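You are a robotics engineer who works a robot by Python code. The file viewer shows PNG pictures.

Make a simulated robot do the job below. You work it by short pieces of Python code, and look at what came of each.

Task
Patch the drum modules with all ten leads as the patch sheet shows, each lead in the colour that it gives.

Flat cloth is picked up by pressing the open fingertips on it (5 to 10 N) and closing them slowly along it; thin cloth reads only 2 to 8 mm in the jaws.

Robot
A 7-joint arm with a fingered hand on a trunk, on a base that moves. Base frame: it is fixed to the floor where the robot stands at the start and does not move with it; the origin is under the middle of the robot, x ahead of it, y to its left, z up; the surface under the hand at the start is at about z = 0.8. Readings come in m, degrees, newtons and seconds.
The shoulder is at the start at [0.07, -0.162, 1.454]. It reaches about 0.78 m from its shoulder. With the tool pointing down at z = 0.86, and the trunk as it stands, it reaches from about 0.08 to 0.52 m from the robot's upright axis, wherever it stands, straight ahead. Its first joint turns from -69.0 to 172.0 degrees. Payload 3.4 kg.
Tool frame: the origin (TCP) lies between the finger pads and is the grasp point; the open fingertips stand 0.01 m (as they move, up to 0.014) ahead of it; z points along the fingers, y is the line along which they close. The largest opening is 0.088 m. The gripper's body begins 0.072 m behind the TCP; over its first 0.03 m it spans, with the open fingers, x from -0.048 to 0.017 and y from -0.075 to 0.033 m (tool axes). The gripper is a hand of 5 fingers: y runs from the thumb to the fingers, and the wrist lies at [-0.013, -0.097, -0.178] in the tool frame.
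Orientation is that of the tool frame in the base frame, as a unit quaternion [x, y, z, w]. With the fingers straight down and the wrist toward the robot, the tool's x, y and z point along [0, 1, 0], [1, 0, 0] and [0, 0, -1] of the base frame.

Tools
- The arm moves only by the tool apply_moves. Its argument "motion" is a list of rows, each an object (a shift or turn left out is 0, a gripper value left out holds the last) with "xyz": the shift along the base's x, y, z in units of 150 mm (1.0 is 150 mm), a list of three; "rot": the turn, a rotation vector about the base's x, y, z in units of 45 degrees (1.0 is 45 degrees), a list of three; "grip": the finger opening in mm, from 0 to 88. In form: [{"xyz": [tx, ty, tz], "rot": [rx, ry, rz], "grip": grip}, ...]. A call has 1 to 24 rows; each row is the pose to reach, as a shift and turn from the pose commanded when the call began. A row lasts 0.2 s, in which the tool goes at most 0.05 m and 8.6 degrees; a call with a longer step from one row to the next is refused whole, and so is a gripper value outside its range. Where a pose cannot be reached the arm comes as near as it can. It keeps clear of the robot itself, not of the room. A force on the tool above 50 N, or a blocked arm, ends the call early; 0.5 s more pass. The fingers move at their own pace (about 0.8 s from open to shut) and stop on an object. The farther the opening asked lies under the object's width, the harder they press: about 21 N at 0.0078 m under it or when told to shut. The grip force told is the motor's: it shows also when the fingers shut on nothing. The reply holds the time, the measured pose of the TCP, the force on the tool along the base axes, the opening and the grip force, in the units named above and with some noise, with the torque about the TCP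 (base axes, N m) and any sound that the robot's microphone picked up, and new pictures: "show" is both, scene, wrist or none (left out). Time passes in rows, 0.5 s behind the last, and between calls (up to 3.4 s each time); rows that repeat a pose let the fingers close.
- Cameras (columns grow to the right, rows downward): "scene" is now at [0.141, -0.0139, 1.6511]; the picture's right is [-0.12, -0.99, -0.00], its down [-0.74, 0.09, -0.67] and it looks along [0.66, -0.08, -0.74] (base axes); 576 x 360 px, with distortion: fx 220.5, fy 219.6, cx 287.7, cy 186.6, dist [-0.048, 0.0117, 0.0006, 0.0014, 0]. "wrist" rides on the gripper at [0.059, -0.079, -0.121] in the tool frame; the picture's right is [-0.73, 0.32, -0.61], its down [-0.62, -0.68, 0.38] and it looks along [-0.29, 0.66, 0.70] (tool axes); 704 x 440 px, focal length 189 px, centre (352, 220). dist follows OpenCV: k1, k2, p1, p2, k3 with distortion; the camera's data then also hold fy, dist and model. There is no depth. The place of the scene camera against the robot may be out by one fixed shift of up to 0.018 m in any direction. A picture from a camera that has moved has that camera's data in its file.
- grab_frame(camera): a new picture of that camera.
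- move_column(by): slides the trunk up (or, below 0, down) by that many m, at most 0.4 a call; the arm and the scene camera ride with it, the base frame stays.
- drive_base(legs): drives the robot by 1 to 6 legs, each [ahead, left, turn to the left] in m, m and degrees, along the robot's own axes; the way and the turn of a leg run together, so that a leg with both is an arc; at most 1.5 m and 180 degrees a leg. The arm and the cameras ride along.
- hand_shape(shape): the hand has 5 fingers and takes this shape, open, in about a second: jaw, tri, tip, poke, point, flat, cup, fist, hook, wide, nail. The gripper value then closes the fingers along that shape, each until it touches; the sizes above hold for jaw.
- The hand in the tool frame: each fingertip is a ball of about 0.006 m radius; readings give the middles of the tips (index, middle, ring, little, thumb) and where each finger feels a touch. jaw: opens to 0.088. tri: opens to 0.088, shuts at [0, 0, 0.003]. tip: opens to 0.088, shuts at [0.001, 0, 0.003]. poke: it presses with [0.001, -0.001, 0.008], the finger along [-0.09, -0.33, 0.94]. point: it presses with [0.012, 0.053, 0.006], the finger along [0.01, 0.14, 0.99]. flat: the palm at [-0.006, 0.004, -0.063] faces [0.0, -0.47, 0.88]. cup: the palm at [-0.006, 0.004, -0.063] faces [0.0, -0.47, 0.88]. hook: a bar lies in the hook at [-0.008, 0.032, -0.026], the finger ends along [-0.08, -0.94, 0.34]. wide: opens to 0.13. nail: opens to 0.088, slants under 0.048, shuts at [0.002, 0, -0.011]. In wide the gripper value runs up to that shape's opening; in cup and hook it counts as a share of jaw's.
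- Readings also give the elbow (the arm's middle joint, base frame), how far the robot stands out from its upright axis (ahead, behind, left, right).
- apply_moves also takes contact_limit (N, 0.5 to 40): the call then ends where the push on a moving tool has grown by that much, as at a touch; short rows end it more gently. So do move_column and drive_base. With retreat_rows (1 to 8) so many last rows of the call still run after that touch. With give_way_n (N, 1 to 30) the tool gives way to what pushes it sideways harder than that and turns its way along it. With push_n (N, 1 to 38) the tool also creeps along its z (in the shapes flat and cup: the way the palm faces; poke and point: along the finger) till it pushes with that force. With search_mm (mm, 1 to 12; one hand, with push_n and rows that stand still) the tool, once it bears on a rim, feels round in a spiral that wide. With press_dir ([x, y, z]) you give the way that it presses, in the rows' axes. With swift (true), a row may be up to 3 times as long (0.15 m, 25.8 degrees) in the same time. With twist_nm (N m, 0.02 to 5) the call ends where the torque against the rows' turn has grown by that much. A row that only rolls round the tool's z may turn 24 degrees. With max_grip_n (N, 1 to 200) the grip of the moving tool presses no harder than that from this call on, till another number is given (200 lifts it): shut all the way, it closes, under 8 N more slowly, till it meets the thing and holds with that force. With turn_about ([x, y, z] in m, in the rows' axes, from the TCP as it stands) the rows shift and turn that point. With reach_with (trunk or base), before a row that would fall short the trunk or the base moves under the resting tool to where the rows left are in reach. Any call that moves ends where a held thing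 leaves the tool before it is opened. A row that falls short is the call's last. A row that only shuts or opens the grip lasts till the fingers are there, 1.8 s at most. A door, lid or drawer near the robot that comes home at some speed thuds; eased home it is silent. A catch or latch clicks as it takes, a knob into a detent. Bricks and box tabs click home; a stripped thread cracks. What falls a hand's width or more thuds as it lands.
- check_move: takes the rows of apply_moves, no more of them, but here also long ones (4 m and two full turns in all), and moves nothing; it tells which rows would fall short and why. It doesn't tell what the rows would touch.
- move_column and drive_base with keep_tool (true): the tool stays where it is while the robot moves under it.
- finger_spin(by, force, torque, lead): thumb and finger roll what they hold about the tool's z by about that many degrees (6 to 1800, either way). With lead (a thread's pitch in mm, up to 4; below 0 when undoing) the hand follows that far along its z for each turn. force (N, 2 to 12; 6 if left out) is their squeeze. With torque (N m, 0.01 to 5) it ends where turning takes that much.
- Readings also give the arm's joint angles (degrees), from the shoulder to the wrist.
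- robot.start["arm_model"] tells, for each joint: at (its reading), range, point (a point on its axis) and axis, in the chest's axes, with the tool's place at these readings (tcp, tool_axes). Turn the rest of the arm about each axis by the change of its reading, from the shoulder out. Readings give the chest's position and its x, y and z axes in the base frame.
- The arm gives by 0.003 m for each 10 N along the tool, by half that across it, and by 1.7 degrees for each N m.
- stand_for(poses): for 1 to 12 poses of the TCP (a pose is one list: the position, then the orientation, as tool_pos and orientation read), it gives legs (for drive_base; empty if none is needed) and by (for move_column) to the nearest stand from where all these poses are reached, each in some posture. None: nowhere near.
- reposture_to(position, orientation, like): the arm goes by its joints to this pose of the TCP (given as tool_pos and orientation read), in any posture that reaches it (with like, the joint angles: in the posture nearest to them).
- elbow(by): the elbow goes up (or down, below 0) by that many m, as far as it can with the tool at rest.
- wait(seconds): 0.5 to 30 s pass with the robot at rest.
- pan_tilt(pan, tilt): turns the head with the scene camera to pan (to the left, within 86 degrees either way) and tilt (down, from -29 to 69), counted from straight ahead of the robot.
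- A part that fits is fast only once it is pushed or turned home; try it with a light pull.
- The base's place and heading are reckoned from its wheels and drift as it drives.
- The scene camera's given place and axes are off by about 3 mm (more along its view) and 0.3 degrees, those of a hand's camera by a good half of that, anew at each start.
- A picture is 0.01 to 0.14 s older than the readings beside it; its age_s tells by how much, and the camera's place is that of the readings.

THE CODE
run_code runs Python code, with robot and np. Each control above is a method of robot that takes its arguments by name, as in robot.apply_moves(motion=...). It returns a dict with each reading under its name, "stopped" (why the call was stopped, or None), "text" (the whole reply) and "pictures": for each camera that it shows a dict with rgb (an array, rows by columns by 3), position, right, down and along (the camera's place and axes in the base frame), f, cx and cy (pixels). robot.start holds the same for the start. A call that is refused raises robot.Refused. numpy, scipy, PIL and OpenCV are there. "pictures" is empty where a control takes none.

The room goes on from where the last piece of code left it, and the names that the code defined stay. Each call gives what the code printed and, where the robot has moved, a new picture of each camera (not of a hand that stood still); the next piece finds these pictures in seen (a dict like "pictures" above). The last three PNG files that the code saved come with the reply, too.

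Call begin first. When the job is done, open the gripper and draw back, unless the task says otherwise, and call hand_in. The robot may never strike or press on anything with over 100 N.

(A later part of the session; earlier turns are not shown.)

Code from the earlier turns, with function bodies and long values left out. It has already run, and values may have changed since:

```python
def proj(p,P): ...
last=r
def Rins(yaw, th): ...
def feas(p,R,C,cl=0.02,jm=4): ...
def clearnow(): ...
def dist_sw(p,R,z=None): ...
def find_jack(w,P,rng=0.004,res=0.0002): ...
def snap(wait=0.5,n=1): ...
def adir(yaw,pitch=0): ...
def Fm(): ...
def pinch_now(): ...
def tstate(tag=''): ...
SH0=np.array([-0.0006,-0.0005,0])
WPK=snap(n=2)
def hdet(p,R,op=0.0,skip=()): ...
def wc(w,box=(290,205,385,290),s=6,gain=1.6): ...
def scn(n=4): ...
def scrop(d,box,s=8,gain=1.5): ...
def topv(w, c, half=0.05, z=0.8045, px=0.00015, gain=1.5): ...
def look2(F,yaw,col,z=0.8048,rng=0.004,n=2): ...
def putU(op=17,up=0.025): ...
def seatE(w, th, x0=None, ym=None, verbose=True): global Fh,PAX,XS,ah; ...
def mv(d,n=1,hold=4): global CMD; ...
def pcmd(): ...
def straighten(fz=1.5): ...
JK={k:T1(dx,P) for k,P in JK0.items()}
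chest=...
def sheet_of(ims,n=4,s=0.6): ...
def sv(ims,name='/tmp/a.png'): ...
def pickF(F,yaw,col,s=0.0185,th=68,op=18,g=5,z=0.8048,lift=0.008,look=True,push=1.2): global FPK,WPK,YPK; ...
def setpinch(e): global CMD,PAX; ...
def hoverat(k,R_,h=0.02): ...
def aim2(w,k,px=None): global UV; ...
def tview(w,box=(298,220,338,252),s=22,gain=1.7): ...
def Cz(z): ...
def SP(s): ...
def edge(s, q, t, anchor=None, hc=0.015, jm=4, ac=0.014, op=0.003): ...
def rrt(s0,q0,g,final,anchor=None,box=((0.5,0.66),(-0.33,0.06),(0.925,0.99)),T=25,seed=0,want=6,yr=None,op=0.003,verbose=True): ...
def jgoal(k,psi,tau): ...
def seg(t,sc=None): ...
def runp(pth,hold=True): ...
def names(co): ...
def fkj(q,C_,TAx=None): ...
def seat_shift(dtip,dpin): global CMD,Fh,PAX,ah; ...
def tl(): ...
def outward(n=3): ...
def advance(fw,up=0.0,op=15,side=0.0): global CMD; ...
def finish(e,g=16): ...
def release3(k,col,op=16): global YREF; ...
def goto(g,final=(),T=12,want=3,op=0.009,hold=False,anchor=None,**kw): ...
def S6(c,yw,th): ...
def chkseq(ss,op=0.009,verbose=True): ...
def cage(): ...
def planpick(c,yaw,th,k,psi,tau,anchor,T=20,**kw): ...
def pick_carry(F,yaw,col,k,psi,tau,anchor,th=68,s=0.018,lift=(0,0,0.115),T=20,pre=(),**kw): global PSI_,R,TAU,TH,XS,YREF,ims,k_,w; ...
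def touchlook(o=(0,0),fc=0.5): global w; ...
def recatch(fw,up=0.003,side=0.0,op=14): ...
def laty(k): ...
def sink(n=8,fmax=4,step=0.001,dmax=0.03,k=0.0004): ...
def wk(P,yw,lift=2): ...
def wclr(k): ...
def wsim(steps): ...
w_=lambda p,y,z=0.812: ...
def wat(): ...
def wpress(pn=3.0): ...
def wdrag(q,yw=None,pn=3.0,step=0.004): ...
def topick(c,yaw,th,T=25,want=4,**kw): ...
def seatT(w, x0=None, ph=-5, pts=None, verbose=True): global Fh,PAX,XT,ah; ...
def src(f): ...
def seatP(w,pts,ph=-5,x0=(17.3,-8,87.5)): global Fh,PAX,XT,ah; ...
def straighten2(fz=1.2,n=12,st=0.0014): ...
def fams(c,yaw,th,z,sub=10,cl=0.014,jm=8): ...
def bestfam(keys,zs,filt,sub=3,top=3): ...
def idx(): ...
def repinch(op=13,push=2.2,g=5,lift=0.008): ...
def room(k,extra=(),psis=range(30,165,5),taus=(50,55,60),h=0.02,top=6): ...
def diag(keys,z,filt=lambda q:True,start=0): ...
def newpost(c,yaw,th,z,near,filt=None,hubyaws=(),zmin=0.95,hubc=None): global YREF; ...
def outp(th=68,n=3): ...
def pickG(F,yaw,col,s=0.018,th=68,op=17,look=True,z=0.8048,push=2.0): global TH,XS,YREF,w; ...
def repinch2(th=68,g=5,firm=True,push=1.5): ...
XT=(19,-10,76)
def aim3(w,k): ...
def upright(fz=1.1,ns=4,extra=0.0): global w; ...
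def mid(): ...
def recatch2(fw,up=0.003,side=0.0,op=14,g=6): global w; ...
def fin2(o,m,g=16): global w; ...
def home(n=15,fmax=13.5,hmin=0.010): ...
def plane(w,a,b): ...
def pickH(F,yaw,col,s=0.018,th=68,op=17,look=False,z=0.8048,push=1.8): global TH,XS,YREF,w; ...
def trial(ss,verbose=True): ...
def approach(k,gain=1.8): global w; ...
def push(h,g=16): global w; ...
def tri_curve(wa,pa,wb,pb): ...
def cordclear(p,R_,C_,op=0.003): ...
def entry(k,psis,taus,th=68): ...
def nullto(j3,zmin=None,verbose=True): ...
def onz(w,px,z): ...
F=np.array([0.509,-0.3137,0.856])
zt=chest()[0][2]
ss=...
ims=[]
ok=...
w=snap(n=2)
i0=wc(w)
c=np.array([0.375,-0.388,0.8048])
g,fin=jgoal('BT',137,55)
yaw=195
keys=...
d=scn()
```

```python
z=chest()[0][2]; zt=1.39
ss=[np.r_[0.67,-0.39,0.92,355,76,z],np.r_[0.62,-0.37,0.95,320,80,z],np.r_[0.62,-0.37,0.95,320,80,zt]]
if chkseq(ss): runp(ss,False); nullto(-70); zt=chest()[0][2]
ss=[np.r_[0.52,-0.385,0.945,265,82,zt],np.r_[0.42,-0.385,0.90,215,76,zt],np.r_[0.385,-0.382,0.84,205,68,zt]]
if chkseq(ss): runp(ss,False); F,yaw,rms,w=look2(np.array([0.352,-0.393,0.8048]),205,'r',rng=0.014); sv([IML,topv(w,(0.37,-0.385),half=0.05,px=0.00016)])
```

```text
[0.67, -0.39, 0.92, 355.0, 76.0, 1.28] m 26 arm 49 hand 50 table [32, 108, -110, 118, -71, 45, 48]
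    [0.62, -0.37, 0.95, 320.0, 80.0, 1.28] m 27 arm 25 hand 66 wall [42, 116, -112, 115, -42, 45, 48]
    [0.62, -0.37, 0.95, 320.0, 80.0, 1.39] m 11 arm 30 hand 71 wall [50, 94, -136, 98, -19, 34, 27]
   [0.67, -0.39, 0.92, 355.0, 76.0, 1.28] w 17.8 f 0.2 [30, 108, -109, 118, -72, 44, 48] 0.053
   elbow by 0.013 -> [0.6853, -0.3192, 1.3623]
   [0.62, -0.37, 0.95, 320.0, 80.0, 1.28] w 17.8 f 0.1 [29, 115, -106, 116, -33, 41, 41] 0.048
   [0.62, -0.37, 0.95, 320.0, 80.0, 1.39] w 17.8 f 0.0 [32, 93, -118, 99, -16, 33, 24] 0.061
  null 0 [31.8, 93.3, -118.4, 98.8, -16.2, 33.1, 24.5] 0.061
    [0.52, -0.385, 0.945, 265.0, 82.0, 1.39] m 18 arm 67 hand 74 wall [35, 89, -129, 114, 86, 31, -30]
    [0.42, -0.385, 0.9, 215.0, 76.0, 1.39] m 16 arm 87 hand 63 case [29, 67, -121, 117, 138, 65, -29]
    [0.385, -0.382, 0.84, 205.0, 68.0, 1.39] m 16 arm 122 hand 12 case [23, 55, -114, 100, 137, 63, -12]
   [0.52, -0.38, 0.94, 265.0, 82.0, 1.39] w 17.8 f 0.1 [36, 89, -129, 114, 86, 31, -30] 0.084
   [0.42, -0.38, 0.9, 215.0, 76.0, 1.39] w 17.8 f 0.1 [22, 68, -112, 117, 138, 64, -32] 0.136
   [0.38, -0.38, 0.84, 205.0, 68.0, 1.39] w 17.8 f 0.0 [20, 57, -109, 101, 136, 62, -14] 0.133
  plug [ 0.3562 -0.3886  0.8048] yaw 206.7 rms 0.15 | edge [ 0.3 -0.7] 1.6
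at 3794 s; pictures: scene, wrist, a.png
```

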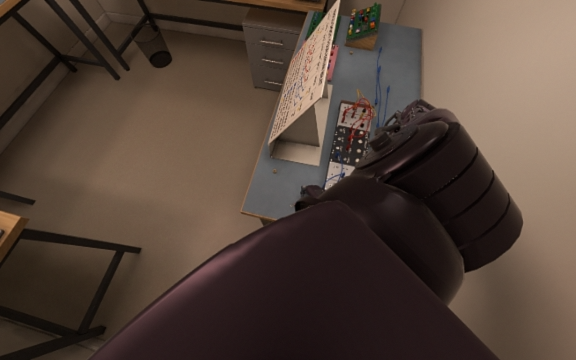

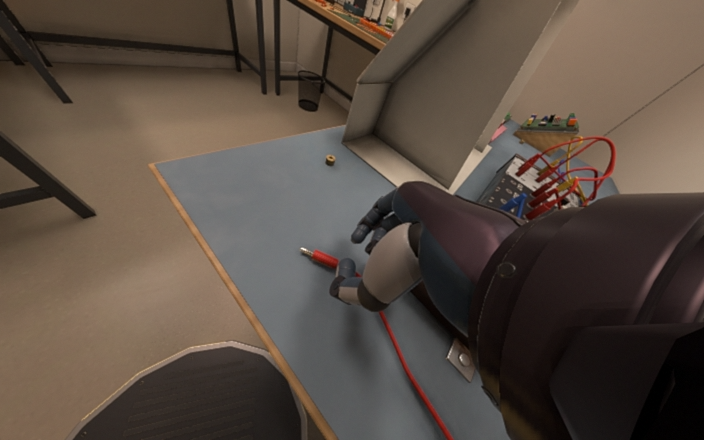

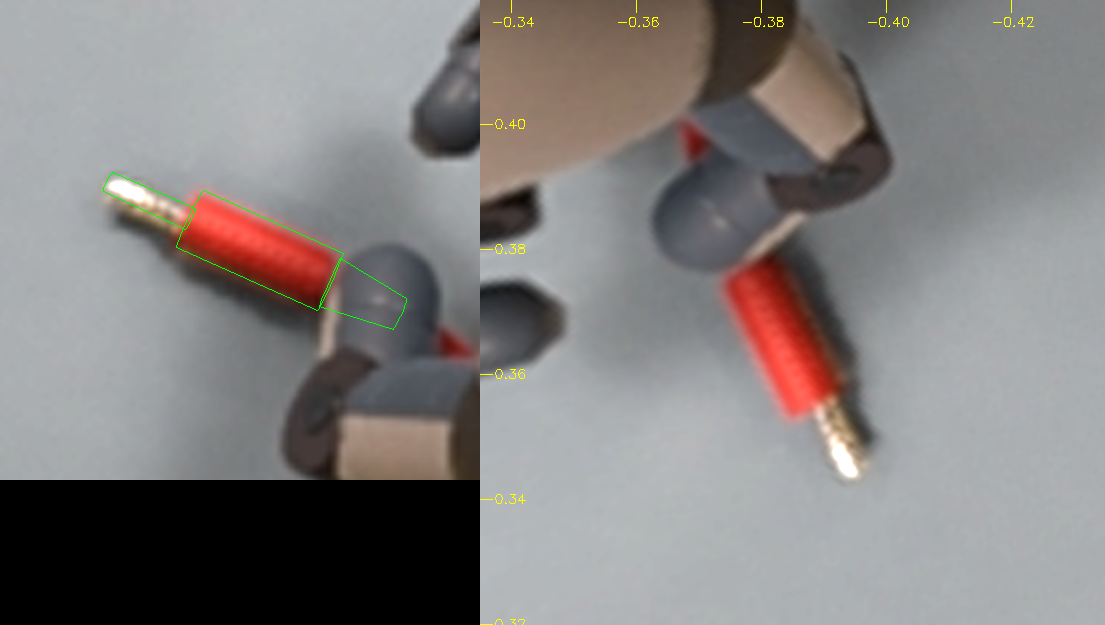

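```python
c=F-adir(yaw)*0.018; k_='BT'; PSI_,TAU=137,55; R=Rins(PSI_,TAU)
ss=[np.r_[c+[0,0,0.02],yaw,68,zt],np.r_[c,yaw,68,zt],np.r_[c+[0.015,-0.025,0.05],yaw+3,72,zt],np.r_[0.43,-0.41,0.92,222,78,zt],np.r_[0.48,-0.37,0.975,245,88,zt],np.r_[0.51,-0.27,0.985,285,108,zt],np.r_[g,zt]]+[np.r_[f,zt] for f in fin]
ok=chkseq(ss,op=0.006); print(ok)
if ok: print(pickH(F,yaw,'r'))
```

```text
[0.372, -0.381, 0.825, 206.72, 68.0, 1.39] m 21 arm 116 hand 14 case [20, 53, -109, 95, 136, 59, -14]
    [0.372, -0.381, 0.805, 206.72, 68.0, 1.39] m 22 arm 96 hand 8 case [19, 50, -109, 89, 135, 58, -11]
    [0.387, -0.406, 0.855, 209.72, 72.0, 1.39] m 16 arm 103 hand 11 case [20, 57, -110, 107, 139, 65, -24]
    [0.43, -0.41, 0.92, 222.0, 78.0, 1.39] m 16 arm 103 hand 38 case [21, 71, -114, 123, 134, 64, -39]
    [0.48, -0.37, 0.975, 245.0, 88.0, 1.39] m 15 arm 81 hand 94 case [26, 91, -116, 129, 123, 44, -55]
    [0.51, -0.27, 0.985, 285.0, 108.0, 1.39] m 17 arm 67 hand 98 M2 [29, 99, -108, 111, 72, 25, -41]
    [0.497, -0.188, 0.94, 317.0, 133.0, 1.39] m 27 arm 70 hand 58 BO [27, 82, -108, 73, 43, 54, -41]
    [0.497, -0.188, 0.9, 317.0, 145.0, 1.39] m 11 arm 93 hand 24 BO [15, 69, -106, 55, 56, 70, -54]
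    [0.497, -0.188, 0.865, 317.0, 145.0, 1.39] m 7 arm 93 hand 11 case [11, 59, -104, 39, 56, 74, -48]
True
  down -0.5  shut -0.6 w 6.5 f 3.0 Fz 1.3 sep 17.8 I[  2.7   5.8 -11.3] T[  2.3 -12.  -12.5] t0[-1.7 -1.1  1.8] t4[-0.9  4.3  2.1]
  lift w 6.1 f 2.7 Fz -0.4 sep 18.1 I[  2.7   5.8 -11.3] T[  3.  -12.3 -12.3] t0[ 0.1 -2.6  1.2] t4[-0.7  5.3  1.6]
  outward 3.2
  z 0.8059
  shut w 6.1 f 4.8 Fz 4.4 sep 18.0 I[  3.    7.  -11.6] T[  2.9 -11.  -12.8] t0[ 0.1 -3.8  1.9] t4[-2.1  3.   4.3]
  lift w 6.0 f 3.1 Fz -0.2 sep 18.0 I[  3.    7.  -11.6] T[  2.2 -11.  -11.8] t0[-1.6 -3.6  1.3] t4[-0.2  5.4  0.6]
  outward 2.7
  seat front [20.3 -3.8 -3.3] z -10.5 phi -5.3 ym -2.0 tip [33.2 -5.1  1.9] n 46 rms 0.76
True
at 3814 s; pictures: scene, wrist, a.png
```

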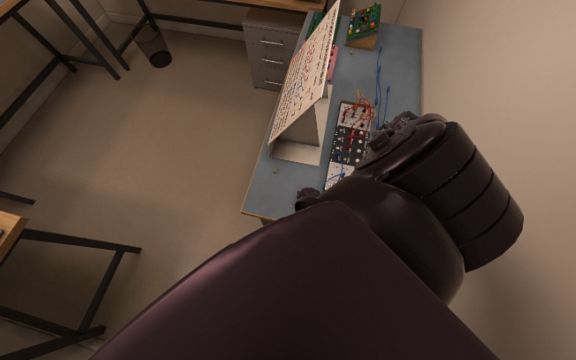

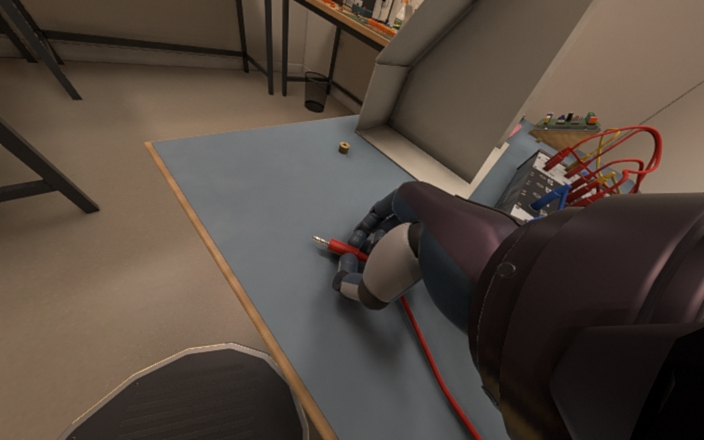

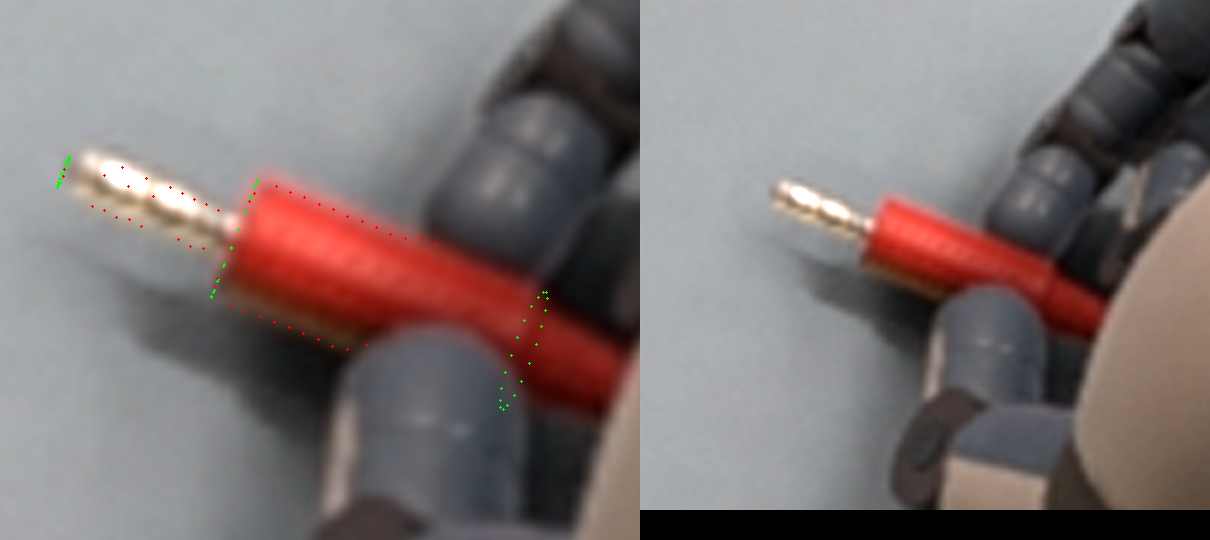

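```python
ss2=ss[2:6]+[np.r_[ss[5][:5],1.31],np.r_[g,1.31]]+[np.r_[f,1.31] for f in fin]
ims=[]
if chkseq(ss2,op=0.003): ok=runp(ss2[:-2]); sheet_of(ims,n=3); tstate(); print(trial(ss2[-2:]))
```

```text
[0.387, -0.406, 0.855, 209.72, 72.0, 1.39] m 16 arm 103 hand 13 case [19, 57, -109, 107, 139, 65, -25]
    [0.43, -0.41, 0.92, 222.0, 78.0, 1.39] m 16 arm 103 hand 38 case [20, 71, -113, 123, 134, 64, -40]
    [0.48, -0.37, 0.975, 245.0, 88.0, 1.39] m 15 arm 81 hand 95 case [25, 91, -115, 129, 123, 44, -55]
    [0.51, -0.27, 0.985, 285.0, 108.0, 1.39] m 17 arm 68 hand 98 M2 [28, 99, -107, 111, 72, 25, -42]
    [0.51, -0.27, 0.985, 285.0, 108.0, 1.31] m 21 arm 56 hand 98 M2 [24, 114, -98, 123, 61, 21, -28]
    [0.497, -0.188, 0.94, 317.0, 133.0, 1.31] m 24 arm 58 hand 58 BO [21, 97, -95, 90, 35, 49, -36]
    [0.497, -0.188, 0.9, 317.0, 145.0, 1.31] m 19 arm 80 hand 25 BO [19, 86, -102, 79, 51, 62, -56]
    [0.497, -0.188, 0.865, 317.0, 145.0, 1.31] m 16 arm 93 hand 11 case [16, 79, -103, 70, 53, 65, -56]
   [0.39, -0.41, 0.85, 209.72, 72.0, 1.39] w 6.0 f 3.0 [19, 57, -109, 107, 140, 65, -26] 0.153
   [0.43, -0.41, 0.92, 222.0, 78.0, 1.39] w 6.0 f 3.1 [21, 71, -113, 123, 134, 64, -40] 0.127
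   [0.48, -0.37, 0.98, 245.0, 88.0, 1.39] w 6.0 f 2.8 [24, 91, -115, 129, 124, 45, -56] 0.085
   [0.51, -0.27, 0.98, 285.0, 108.0, 1.39] w 6.0 f 2.6 [30, 100, -108, 112, 71, 24, -40] 0.065
   [0.51, -0.27, 0.98, 285.0, 108.0, 1.31] w 6.0 f 3.2 [25, 114, -99, 123, 61, 20, -28] 0.054
   [0.5, -0.19, 0.94, 317.0, 133.0, 1.31] w 6.0 f 3.1 [22, 97, -96, 90, 35, 48, -36] 0.076
 w 6.0 f 2.8 Fz -0.5 sep 18.0 I[  3.    7.  -11.6] T[  2.2 -11.  -11.8] t0[ 0.6 -3.6  1.6] t4[-0.7  4.7  1.1]
    [0.497, -0.188, 0.9, 317.0, 145.0, 1.31] m 19 arm 78 hand 25 BO [19, 86, -103, 79, 51, 62, -56]
    [0.497, -0.188, 0.865, 317.0, 145.0, 1.31] m 16 arm 93 hand 11 case [17, 79, -103, 70, 53, 65, -56]
True
at 3834 s; pictures: scene, wrist, o.png
```

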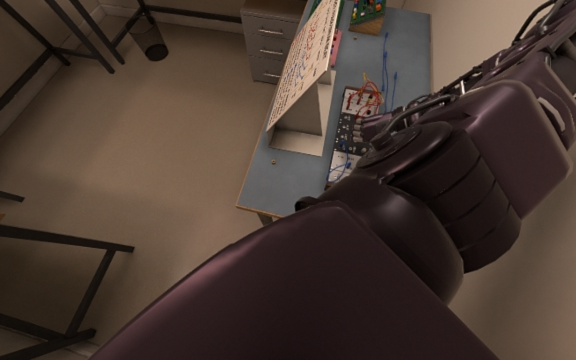

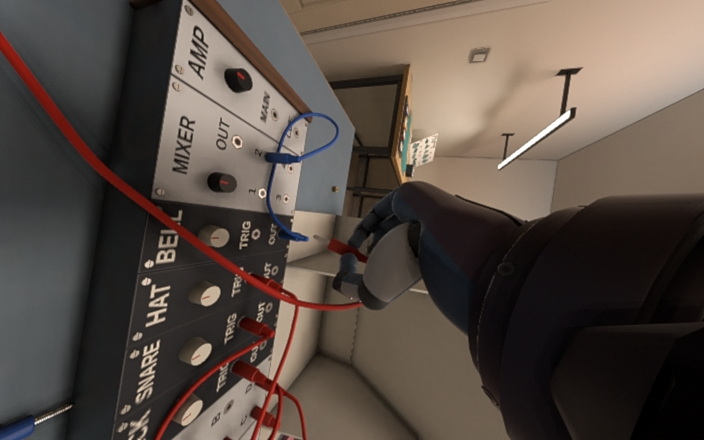

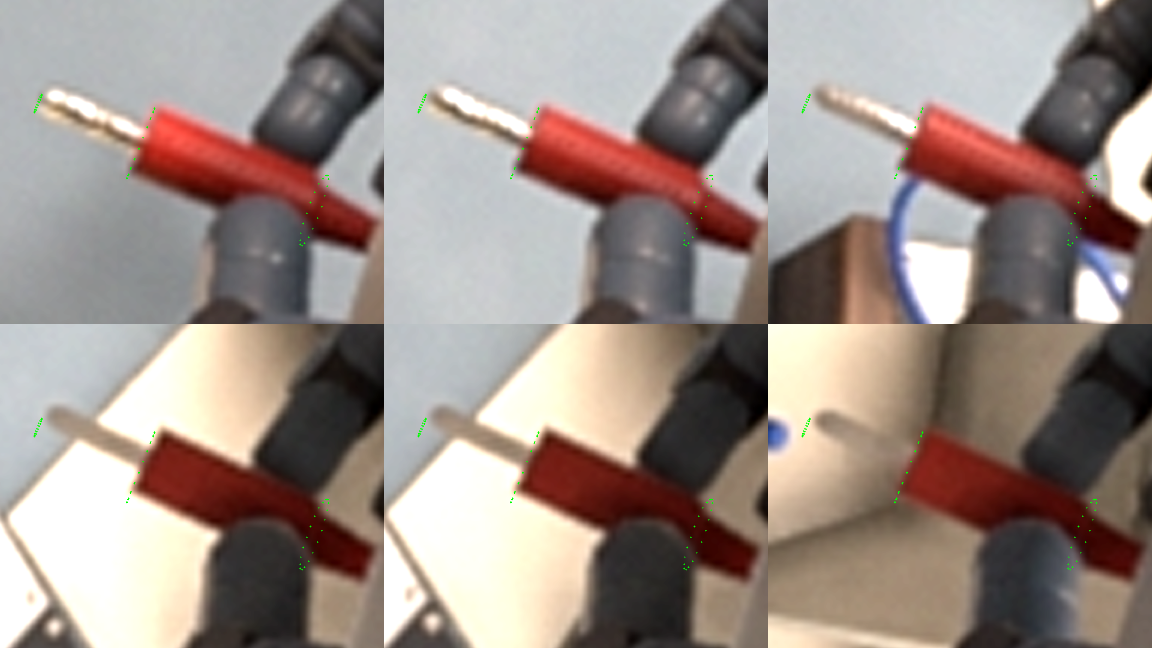

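```python
def hover2(k,h=0.015,th0=71):
    global w,XT
    w=hoverat(k,R,h); tstate(); XT=(19,-10,th0); im=seatT(w); print('  outward',outward(2),last['joint angles'],Fm(),clearnow())
    f=find_jack(w,JK[k]+SH0); px=f[0] if (f is not None and f[1]>0.55) else proj(w,JK[k]+SH0)[0]; print('  jack fit',None if f is None else (np.round(f[0],1),round(f[1],2)))
    aim2(w,k,px); sv([im,tview(w,box=(280,210,340,255),s=12,gain=2)])
ims=[]; runp(ss2[-2:-1]); hover2('BT')
```

```text
[0.5, -0.19, 0.9, 317.0, 145.0, 1.31] w 6.0 f 2.9 [18, 85, -102, 78, 51, 62, -57] 0.093
 w 6.0 f 3.2 Fz -0.8 sep 18.0 I[  3.    7.  -11.6] T[  2.2 -11.  -11.8] t0[ 0.  -4.9  1. ] t4[-0.3  5.2  1.2]
  seat s 18.8 z -10.3 theta 74.2 ym -2.0 tip [34.  -4.9 -1.4] n 47 rms 0.52
  outward 0.0020584363249463097 [19.0, 84.1, -101.9, 76.8, 50.9, 61.1, -55.3] [-0.01  0.12 -0.18] 0.09650000000000009
  jack fit (array([294.7, 230.4]), 0.76)
  J shift [-0.2 -0.9 -0.4] tip [-3.1  0.9 16.1] axis [-0.33  0.11 -0.94]
at 3842 s; pictures: scene, wrist, a.png
```

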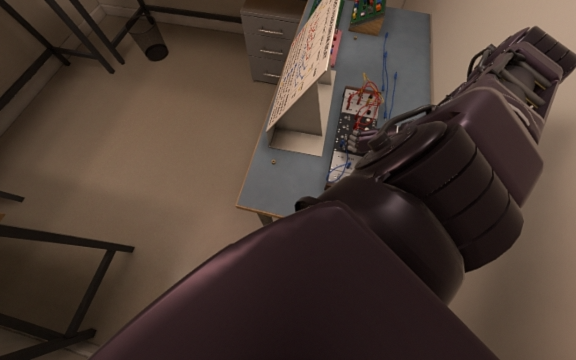

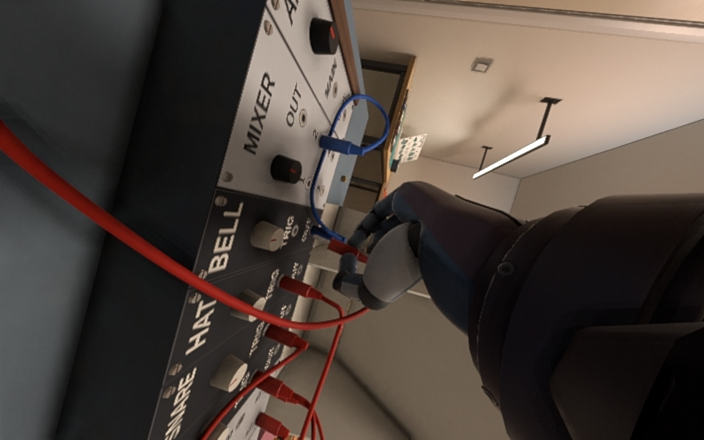

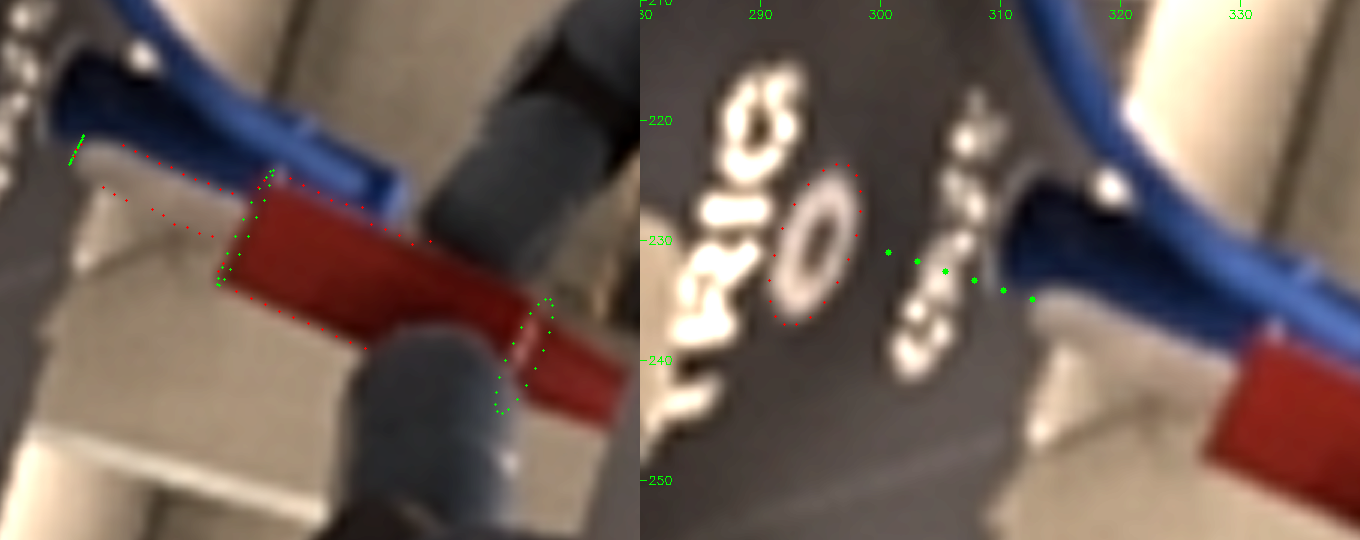

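```python
approach('BT',gain=2.1)
```

```text
poor jack fit, kept
   (0, 0) z 1.4 F [0.2 0.  0.7] w 6.1 read [1.9 3.2 0.4]
at 3855 s; pictures: scene, wrist, a.png
```

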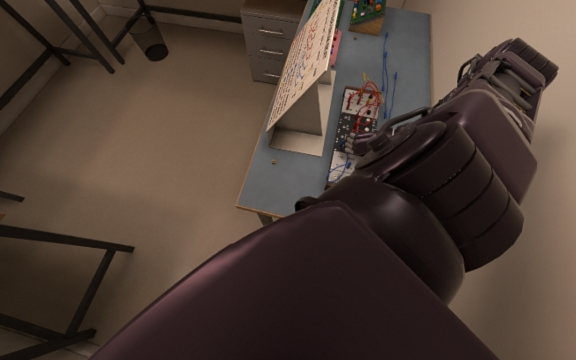

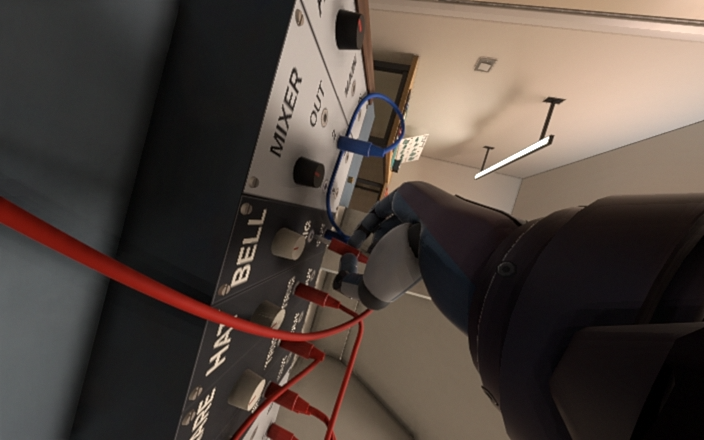

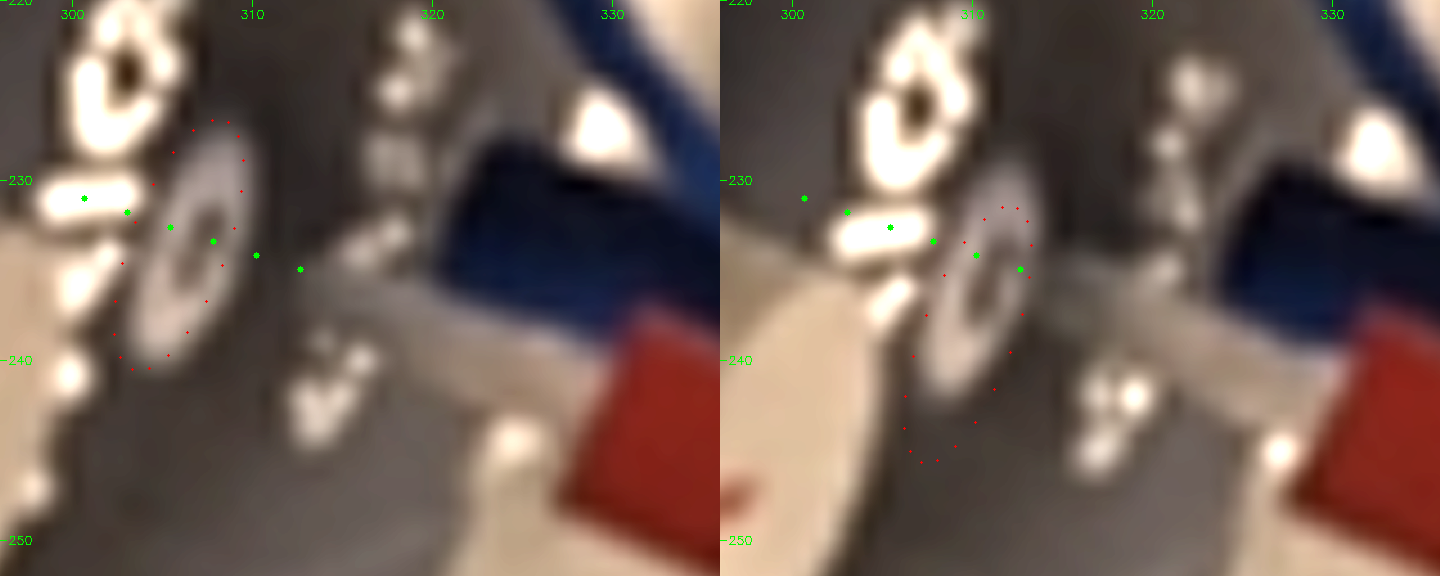

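```python
mv([0,0,0.003],hold=1); z_,im=touchlook((-4.5,-0.6)); sv([tview(w,box=(296,220,336,252),s=18,gain=2.1)])
```

```text
(-4.5, -0.6) z -0.9 F [-0.1 -0.1  1. ] w 6.1 read [-5.2  0.4 -1.1]
at 3872 s; pictures: scene, wrist, a.png
```

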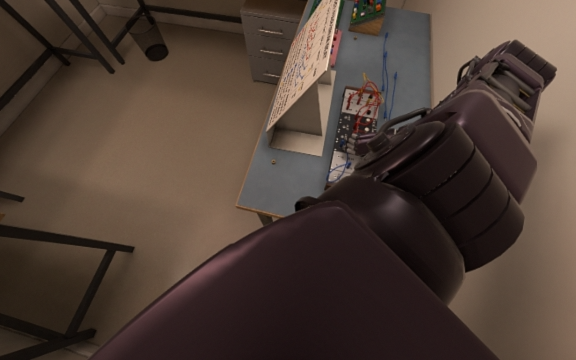

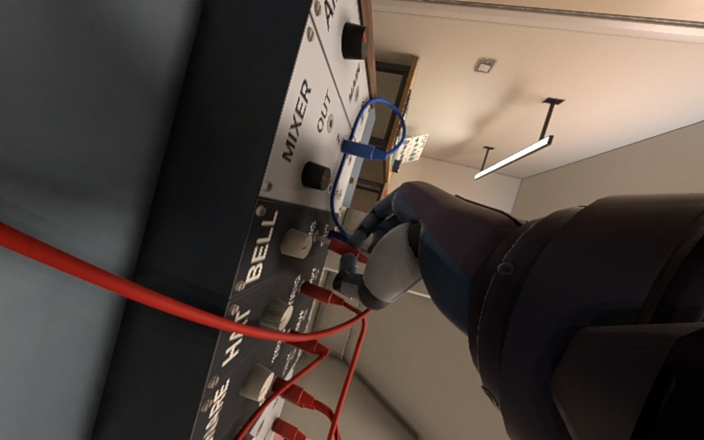

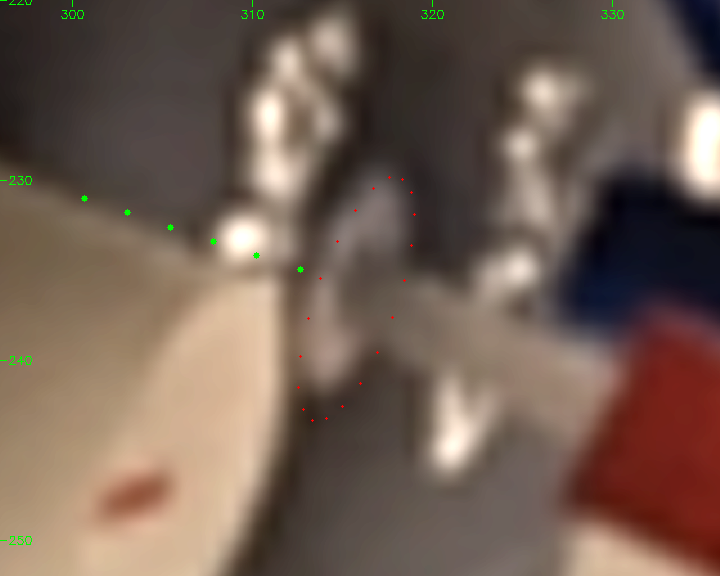

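```python
seat_shift(0.0046,0.0); upright(fz=1.0,ns=3)
```

```text
tip moved [ 4.3  0.  -1.5] axis [-0.19  0.11 -0.98]
  pinch [ 6.2 -4.2 29.5]
  str pinch cmd 5.1 -3.4 h 29.5 read 5.5 -3.1 29.5 | F 0.3 -0.2 2.8 w 4.7 g 6 
  str pinch cmd 3.9 -2.7 h 29.9 read 5.0 -2.6 29.5 | F 0.2 -0.4 2.6 w 4.8 g 5 
  str pinch cmd 2.7 -1.9 h 30.3 read 2.1 0.8 30.9 | F 0.2 -0.2 1.4 w 3.9 g 3 
  str pinch cmd 1.6 -1.1 h 30.3 read -0.4 0.5 30.5 | F 0.1 -0.3 0.9 w 4.4 g 2 
  str pinch cmd 0.4 -0.3 h 30.3 read 0.1 0.7 29.7 | F 0.1 -0.0 0.8 w 4.1 g 2 
  str pinch cmd 0.0 0.0 h 30.3 read -0.2 1.6 29.4 | F 0.2 0.2 1.2 w 4.6 g 3 
  sink pinch cmd 0.0 0.0 h 29.4 read 0.0 1.2 29.1 | F -0.3 -0.1 1.3 w 4.7 g 3 
  sink pinch cmd 0.0 0.0 h 28.5 read -0.8 1.2 27.8 | F 0.2 -0.0 2.0 w 4.6 g 5 
  sink pinch cmd 0.0 0.0 h 27.6 read -1.5 2.3 27.8 | F 0.3 -0.1 2.7 w 4.6 g 5 
  outward 0.004239504445144266 mid [-3.3  0.7 27.5]
at 3890 s; pictures: scene, wrist, a.png
```

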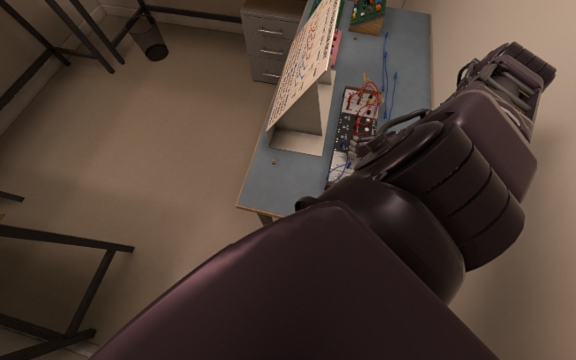

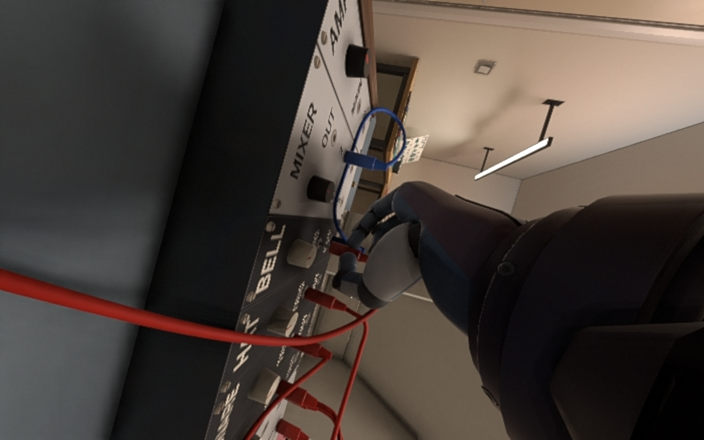

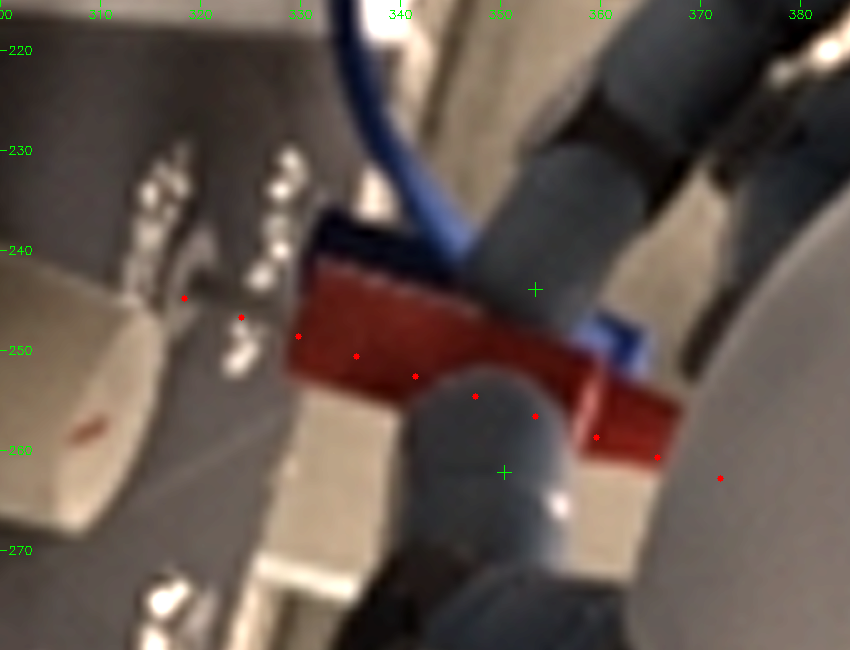

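```python
def seat_home(fw,up=0.001):
    o_,m_=recatch2(fw,up=up)
    if abs(o_)>0.0016: o_,m_=recatch2(o_*0.7,up=0.0)
    if abs(o_)>0.002: return False
    if np.hypot(m_[0]+o_*0.5,m_[1])>0.0028:
        setpinch(adir(PSI_)*(m_[0]+o_*0.5)*0.75+adir(PSI_+90)*m_[1]*0.75+[0,0,m_[2]]); straighten()
    setpinch(np.array([0,0,m_[2]])); sink(3,fmax=3.0); mv([0,0,0.001],hold=1); return push(pcmd()[2])
ok=seat_home(0.0035)
```

```text
shut w 5.7 f 6.0 Fz 0.3 sep 17.3 I[  2.6   6.8 -10.2] T[  1.4 -10.4 -11.9] t0[ 0.  -4.1 -1. ] t4[ 0.   4.2 -0.4]
  room (0.0152, 'BO') outward -1.6 mid(fw,left,h) [ 2.4  1.3 28.4] F [0.  0.1 0.3]
   pinch cmd 0.0 0.0 h 27.4 read 2.5 -0.1 28.1 | F 0.1 -0.1 1.3 w 5.7 g 6 
   pinch cmd 0.0 0.0 h 26.4 read 2.9 0.5 27.8 | F 0.1 0.3 3.0 w 5.7 g 6 
 w 4.3 f 15.7 Fz 2.4 sep 17.1 I[  3.8   6.5 -11.8] T[  2.3 -10.5 -12.5] t0[-0.1 -2.3  0.7] t4[-0.2  4.1  0.5]
   pinch cmd 0.1 0.2 h 25.9 read 3.1 -0.7 27.3 | F 0.3 0.4 3.9 w 4.3 g 16 
   pinch cmd 0.1 0.2 h 24.4 read 1.5 -0.5 26.3 | F 0.2 0.7 5.3 w 4.5 g 16 
   pinch cmd 0.3 0.5 h 23.4 read 1.4 -0.6 26.6 | F 0.6 -0.6 3.1 w 4.5 g 16 
   pinch cmd 0.3 0.5 h 21.9 read 2.5 -0.6 25.2 | F -0.8 -0.5 5.9 w 4.8 g 16 
   pinch cmd 0.1 0.2 h 20.9 read 2.4 -0.4 24.9 | F -0.6 -0.6 6.9 w 4.8 g 16 
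   pinch cmd -0.1 -0.0 h 19.9 read 2.5 -1.6 23.7 | F -0.9 -0.1 9.2 w 4.9 g 16 
   pinch cmd -0.2 -0.2 h 18.9 read 1.9 -1.4 23.2 | F -0.8 -0.0 10.5 w 5.2 g 16 
   pinch cmd -0.2 -0.2 h 17.9 read 2.6 0.0 22.9 | F -0.8 0.0 11.7 w 5.1 g 16 
   pinch cmd -0.2 -0.2 h 16.9 read 2.8 0.2 22.0 | F -0.8 -0.7 11.9 w 5.1 g 16 
   pinch cmd -0.4 -0.6 h 15.9 read 1.5 -2.0 20.6 | F -1.0 -0.7 8.8 w 5.1 g 16 
   pinch cmd -0.6 -1.0 h 14.9 read 1.1 -1.4 18.3 | F -0.6 -0.1 7.4 w 5.2 g 16 ['heard: snap']
 w 5.2 f 16.2 Fz 7.4 sep 15.7 I[  3.1   6.3 -11.8] T[  4.2  -9.3 -13.6] t0[-0.5 -1.9  1.1] t4[0.4 3.6 2. ]
True
at 3922 s; pictures: scene, wrist, a.png
```

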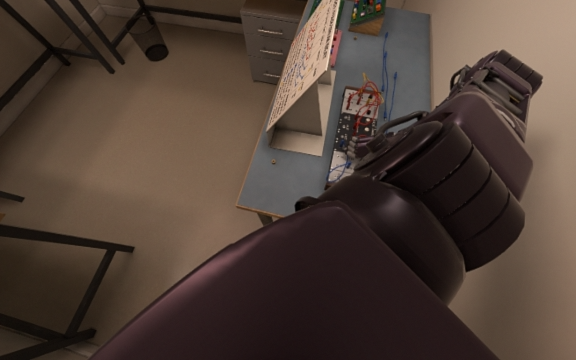

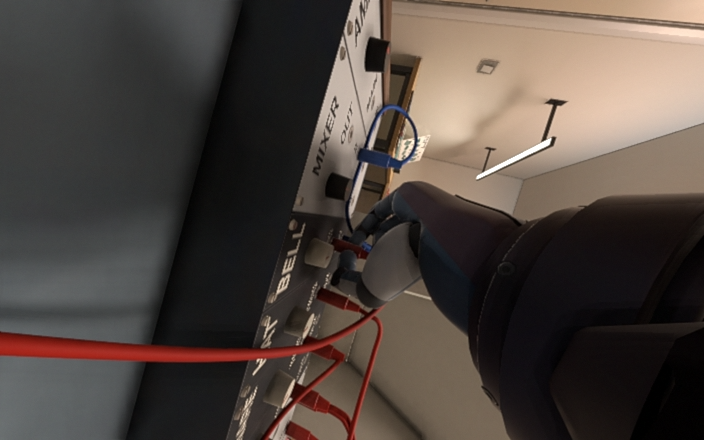

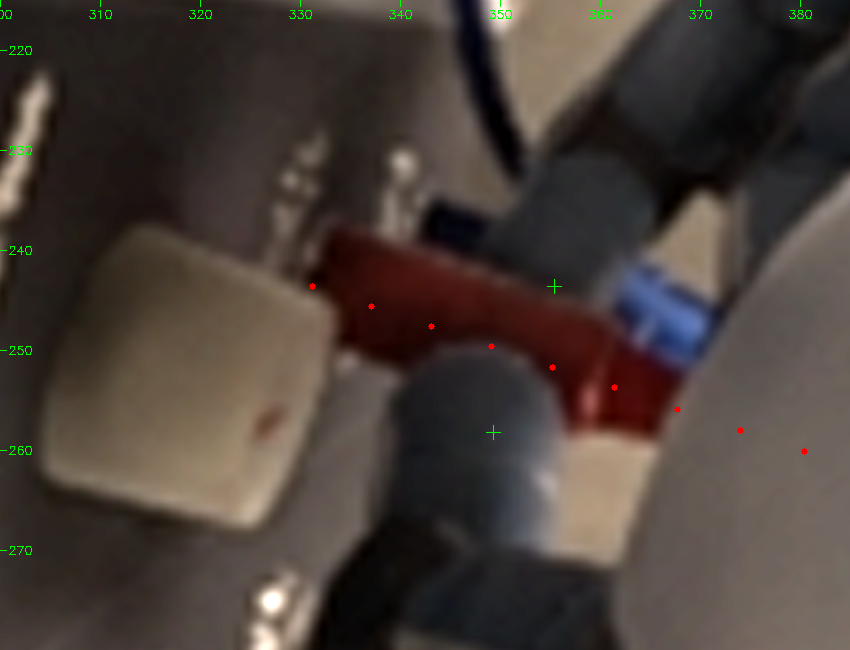

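```python
release3('BT','r'); ss=[S6([0.55,-0.23,0.99],320,105),S6([0.64,-0.32,0.98],340,82)]
if chkseq(ss): runp(ss,False)
w=snap(n=3); sv([topv(w,(0.63,-0.33),half=0.13,px=0.00035)])
```

```text
out ([(0.0145, 'knob'), (0.0205, 'M2')], np.float64(16.254444963753294), np.float64(0.07409254197678633))
  released None [ 0.6 -0.6  0.6] [20.7, 99.7, -91.5, 91.7, 24.8, 44.0, -21.4] 0.07860000000000006
    [0.55, -0.23, 0.99, 320.0, 105.0, 1.314] m 34 arm 73 hand 72 BT [9, 110, -80, 98, 3, 47, 7]
    [0.64, -0.32, 0.98, 340.0, 82.0, 1.314] m 32 arm 57 hand 65 wall [-10, 112, -74, 106, -22, 44, 17]
   [0.55, -0.23, 0.99, 320.0, 105.0, 1.31] w 16.1 f 0.2 [11, 110, -81, 99, 1, 47, 8] 0.080
   [0.64, -0.32, 0.98, 340.0, 82.0, 1.31] w 16.1 f 0.1 [-8, 112, -76, 106, -24, 44, 18] 0.058
at 3931 s; pictures: scene, wrist, a.png
```

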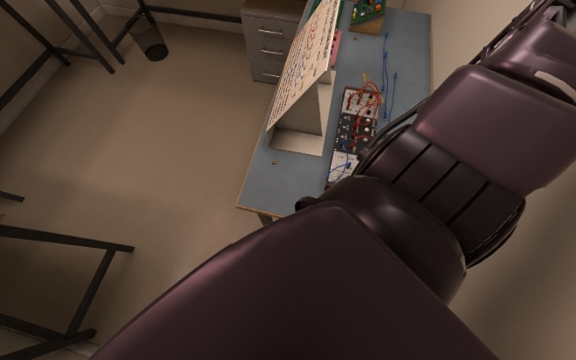

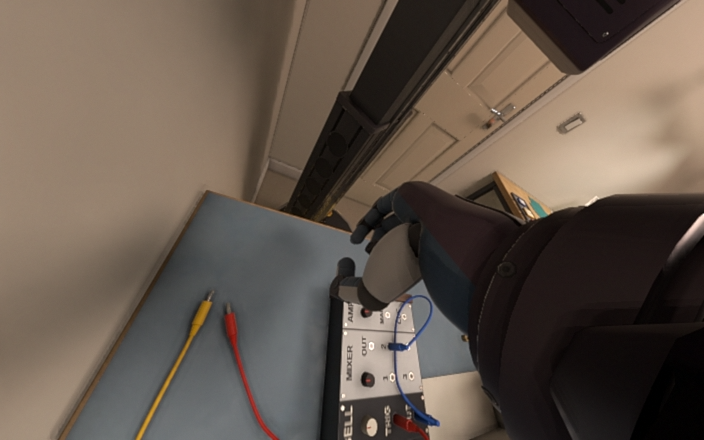

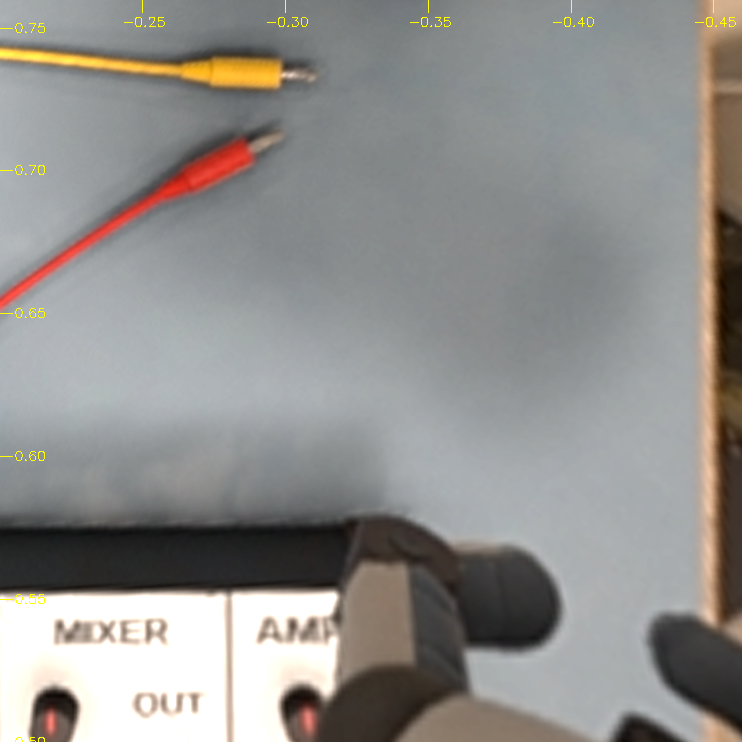

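```python
F,yaw,rms,w=look2(np.array([0.707,-0.287,0.8048]),299,'r',rng=0.008); c=F-adir(yaw)*0.018; z=chest()[0][2]
for yw in (300,306,312,320):
  for th in (68,60):
    k=SP(np.r_[c,yw,th,z]); print(yw,th,round(hdet(*k,0.008)['wall'],3),'%.3f'%dist_sw(*k,1.22),[len(feas(*k,Cz(zz),cl=0.01,jm=5)[0]) for zz in (1.15,1.22,1.28)])
```

```text
plug [ 0.7075 -0.2866  0.8048] yaw 297.3 rms 0.07 | edge [-0.  -0.3] -2.0
300 68 -0.003 0.530 [0, 0, 0]
300 60 0.006 0.544 [0, 0, 0]
306 68 0.001 0.527 [0, 0, 0]
306 60 0.012 0.540 [0, 0, 0]
312 68 0.005 0.523 [0, 0, 0]
312 60 0.018 0.534 [11, 2, 0]
320 68 0.013 0.517 [0, 0, 0]
320 60 0.027 0.526 [21, 7, 0]
at 3932 s; pictures: scene, wrist
```

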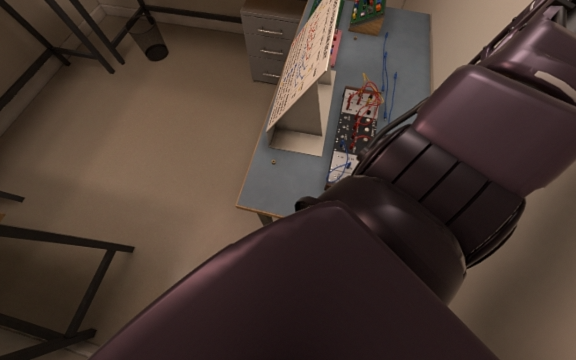

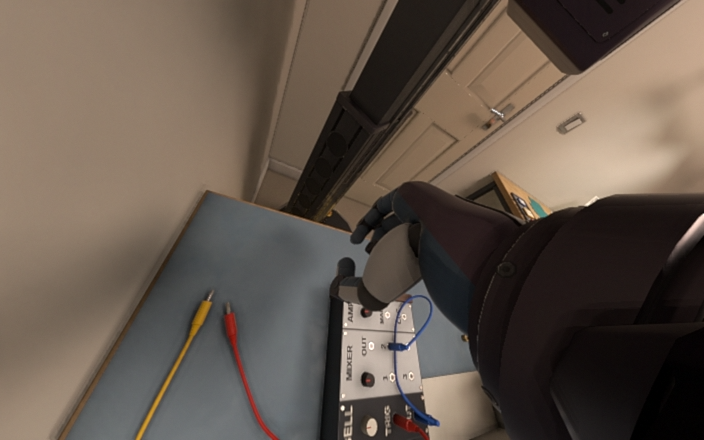

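```python
c=F-adir(yaw)*0.016
for yw in (325,330,335):
  for th in (68,62):
    k=SP(np.r_[c,yw,th,z]); print(yw,th,round(hdet(*k,0.01)['wall'],3),'%.3f'%dist_sw(*k,1.22),[len(feas(*k,Cz(zz),cl=0.012,jm=5)[0]) for zz in (1.12,1.18,1.24)])
zt=1.18; ss=[np.r_[0.65,-0.31,0.92,335,72,z],np.r_[0.65,-0.31,0.92,335,72,zt],np.r_[c+[-0.006,0,0.03],330,66,zt],np.r_[c,330,66,zt],np.r_[0.665,-0.35,0.812,345,66,zt]]
print(chkseq(ss,op=0.01))
```

```text
325 68 0.017 0.511 [0, 0, 0]
325 62 0.029 0.517 [27, 13, 13]
330 68 0.023 0.506 [37, 29, 17]
330 62 0.035 0.511 [33, 18, 14]
335 68 0.029 0.500 [41, 31, 16]
335 62 0.042 0.504 [38, 26, 14]
    [0.65, -0.31, 0.92, 335.0, 72.0, 1.314] m 30 arm 59 hand 68 wall [-15, 98, -64, 92, -35, 51, 36]
    [0.65, -0.31, 0.92, 335.0, 72.0, 1.18] m 24 arm 62 hand 70 wall [-9, 123, -73, 108, -23, 55, 27]
    [0.694, -0.272, 0.835, 330.0, 66.0, 1.18] m 16 arm 25 hand 33 wall [-16, 102, -66, 81, -27, 65, 32]
    [0.7, -0.272, 0.805, 330.0, 66.0, 1.18] m 16 arm 19 hand 8 table [-17, 96, -64, 75, -30, 65, 33]
    [0.665, -0.35, 0.812, 345.0, 66.0, 1.18] m 19 arm 26 hand 9 table [-21, 104, -62, 106, -48, 45, 46]
True
at 3932 s; pictures: none, as the robot has not moved
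```

```python
runp(ss[:3],False); F2,y2,rms,w=look2(F,yaw,'r'); c=F2-adir(y2)*0.015
ok=pickF(c+adir(330)*0.015,330,'r',s=0.015,th=66,op=21,look=False,push=1.5,lift=0.005); YREF=330; w=snap(n=1); i0=wc(w)
if ok:
    zt=chest()[0][2]; runp([np.r_[0.68,-0.32,0.812,338,66,zt],np.r_[0.655,-0.355,0.812,342,66,zt]],False); tstate(); putU(op=21,up=0.025); w=snap(n=2); sv([i0,topv(w,(0.655,-0.35),half=0.05,px=0.00018)])
else: sv([i0])
```

```text
[0.65, -0.31, 0.92, 335.0, 72.0, 1.31] w 16.1 f 0.0 [-16, 98, -64, 92, -35, 50, 36] 0.064
   [0.65, -0.31, 0.92, 335.0, 72.0, 1.18] w 16.1 f 0.1 [-9, 123, -74, 109, -23, 55, 27] 0.064
   [0.69, -0.27, 0.83, 330.0, 66.0, 1.18] w 16.1 f 0.1 [-15, 103, -68, 82, -27, 64, 32] 0.025
  plug [ 0.7094 -0.2876  0.8048] yaw 296.9 rms 0.16 | edge [ 0.6 -0.3] -1.4
  down -0.3  shut -0.6 w 4.5 f 5.1 Fz 2.4 sep 18.6 I[  3.5   6.2 -10.3] T[  2.4 -12.3 -11.6] t0[-0.3 -2.9  0.1] t4[-3.   4.2  3.3]
  lift w 3.5 f 5.0 Fz 0.2 sep 18.6 I[  3.5   6.2 -10.3] T[  2.4 -12.3 -11.6] t0[-0.5 -4.3  1.2] t4[-0.9  5.   0.8]
   [0.68, -0.32, 0.81, 338.0, 66.0, 1.18] w 3.1 f 4.8 [-18, 103, -66, 96, -38, 51, 38] 0.050
   [0.66, -0.36, 0.81, 342.0, 66.0, 1.18] w 3.1 f 4.6 [-20, 104, -63, 107, -46, 44, 47] 0.080
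 w 3.1 f 4.6 Fz -0.3 sep 16.2 I[  3.5   5.1 -10.3] T[  1.7 -10.9 -11.8] t0[-0.5 -3.2  1.2] t4[-0.3  3.7  0.7]
at 3953 s; pictures: scene, wrist, a.png
```

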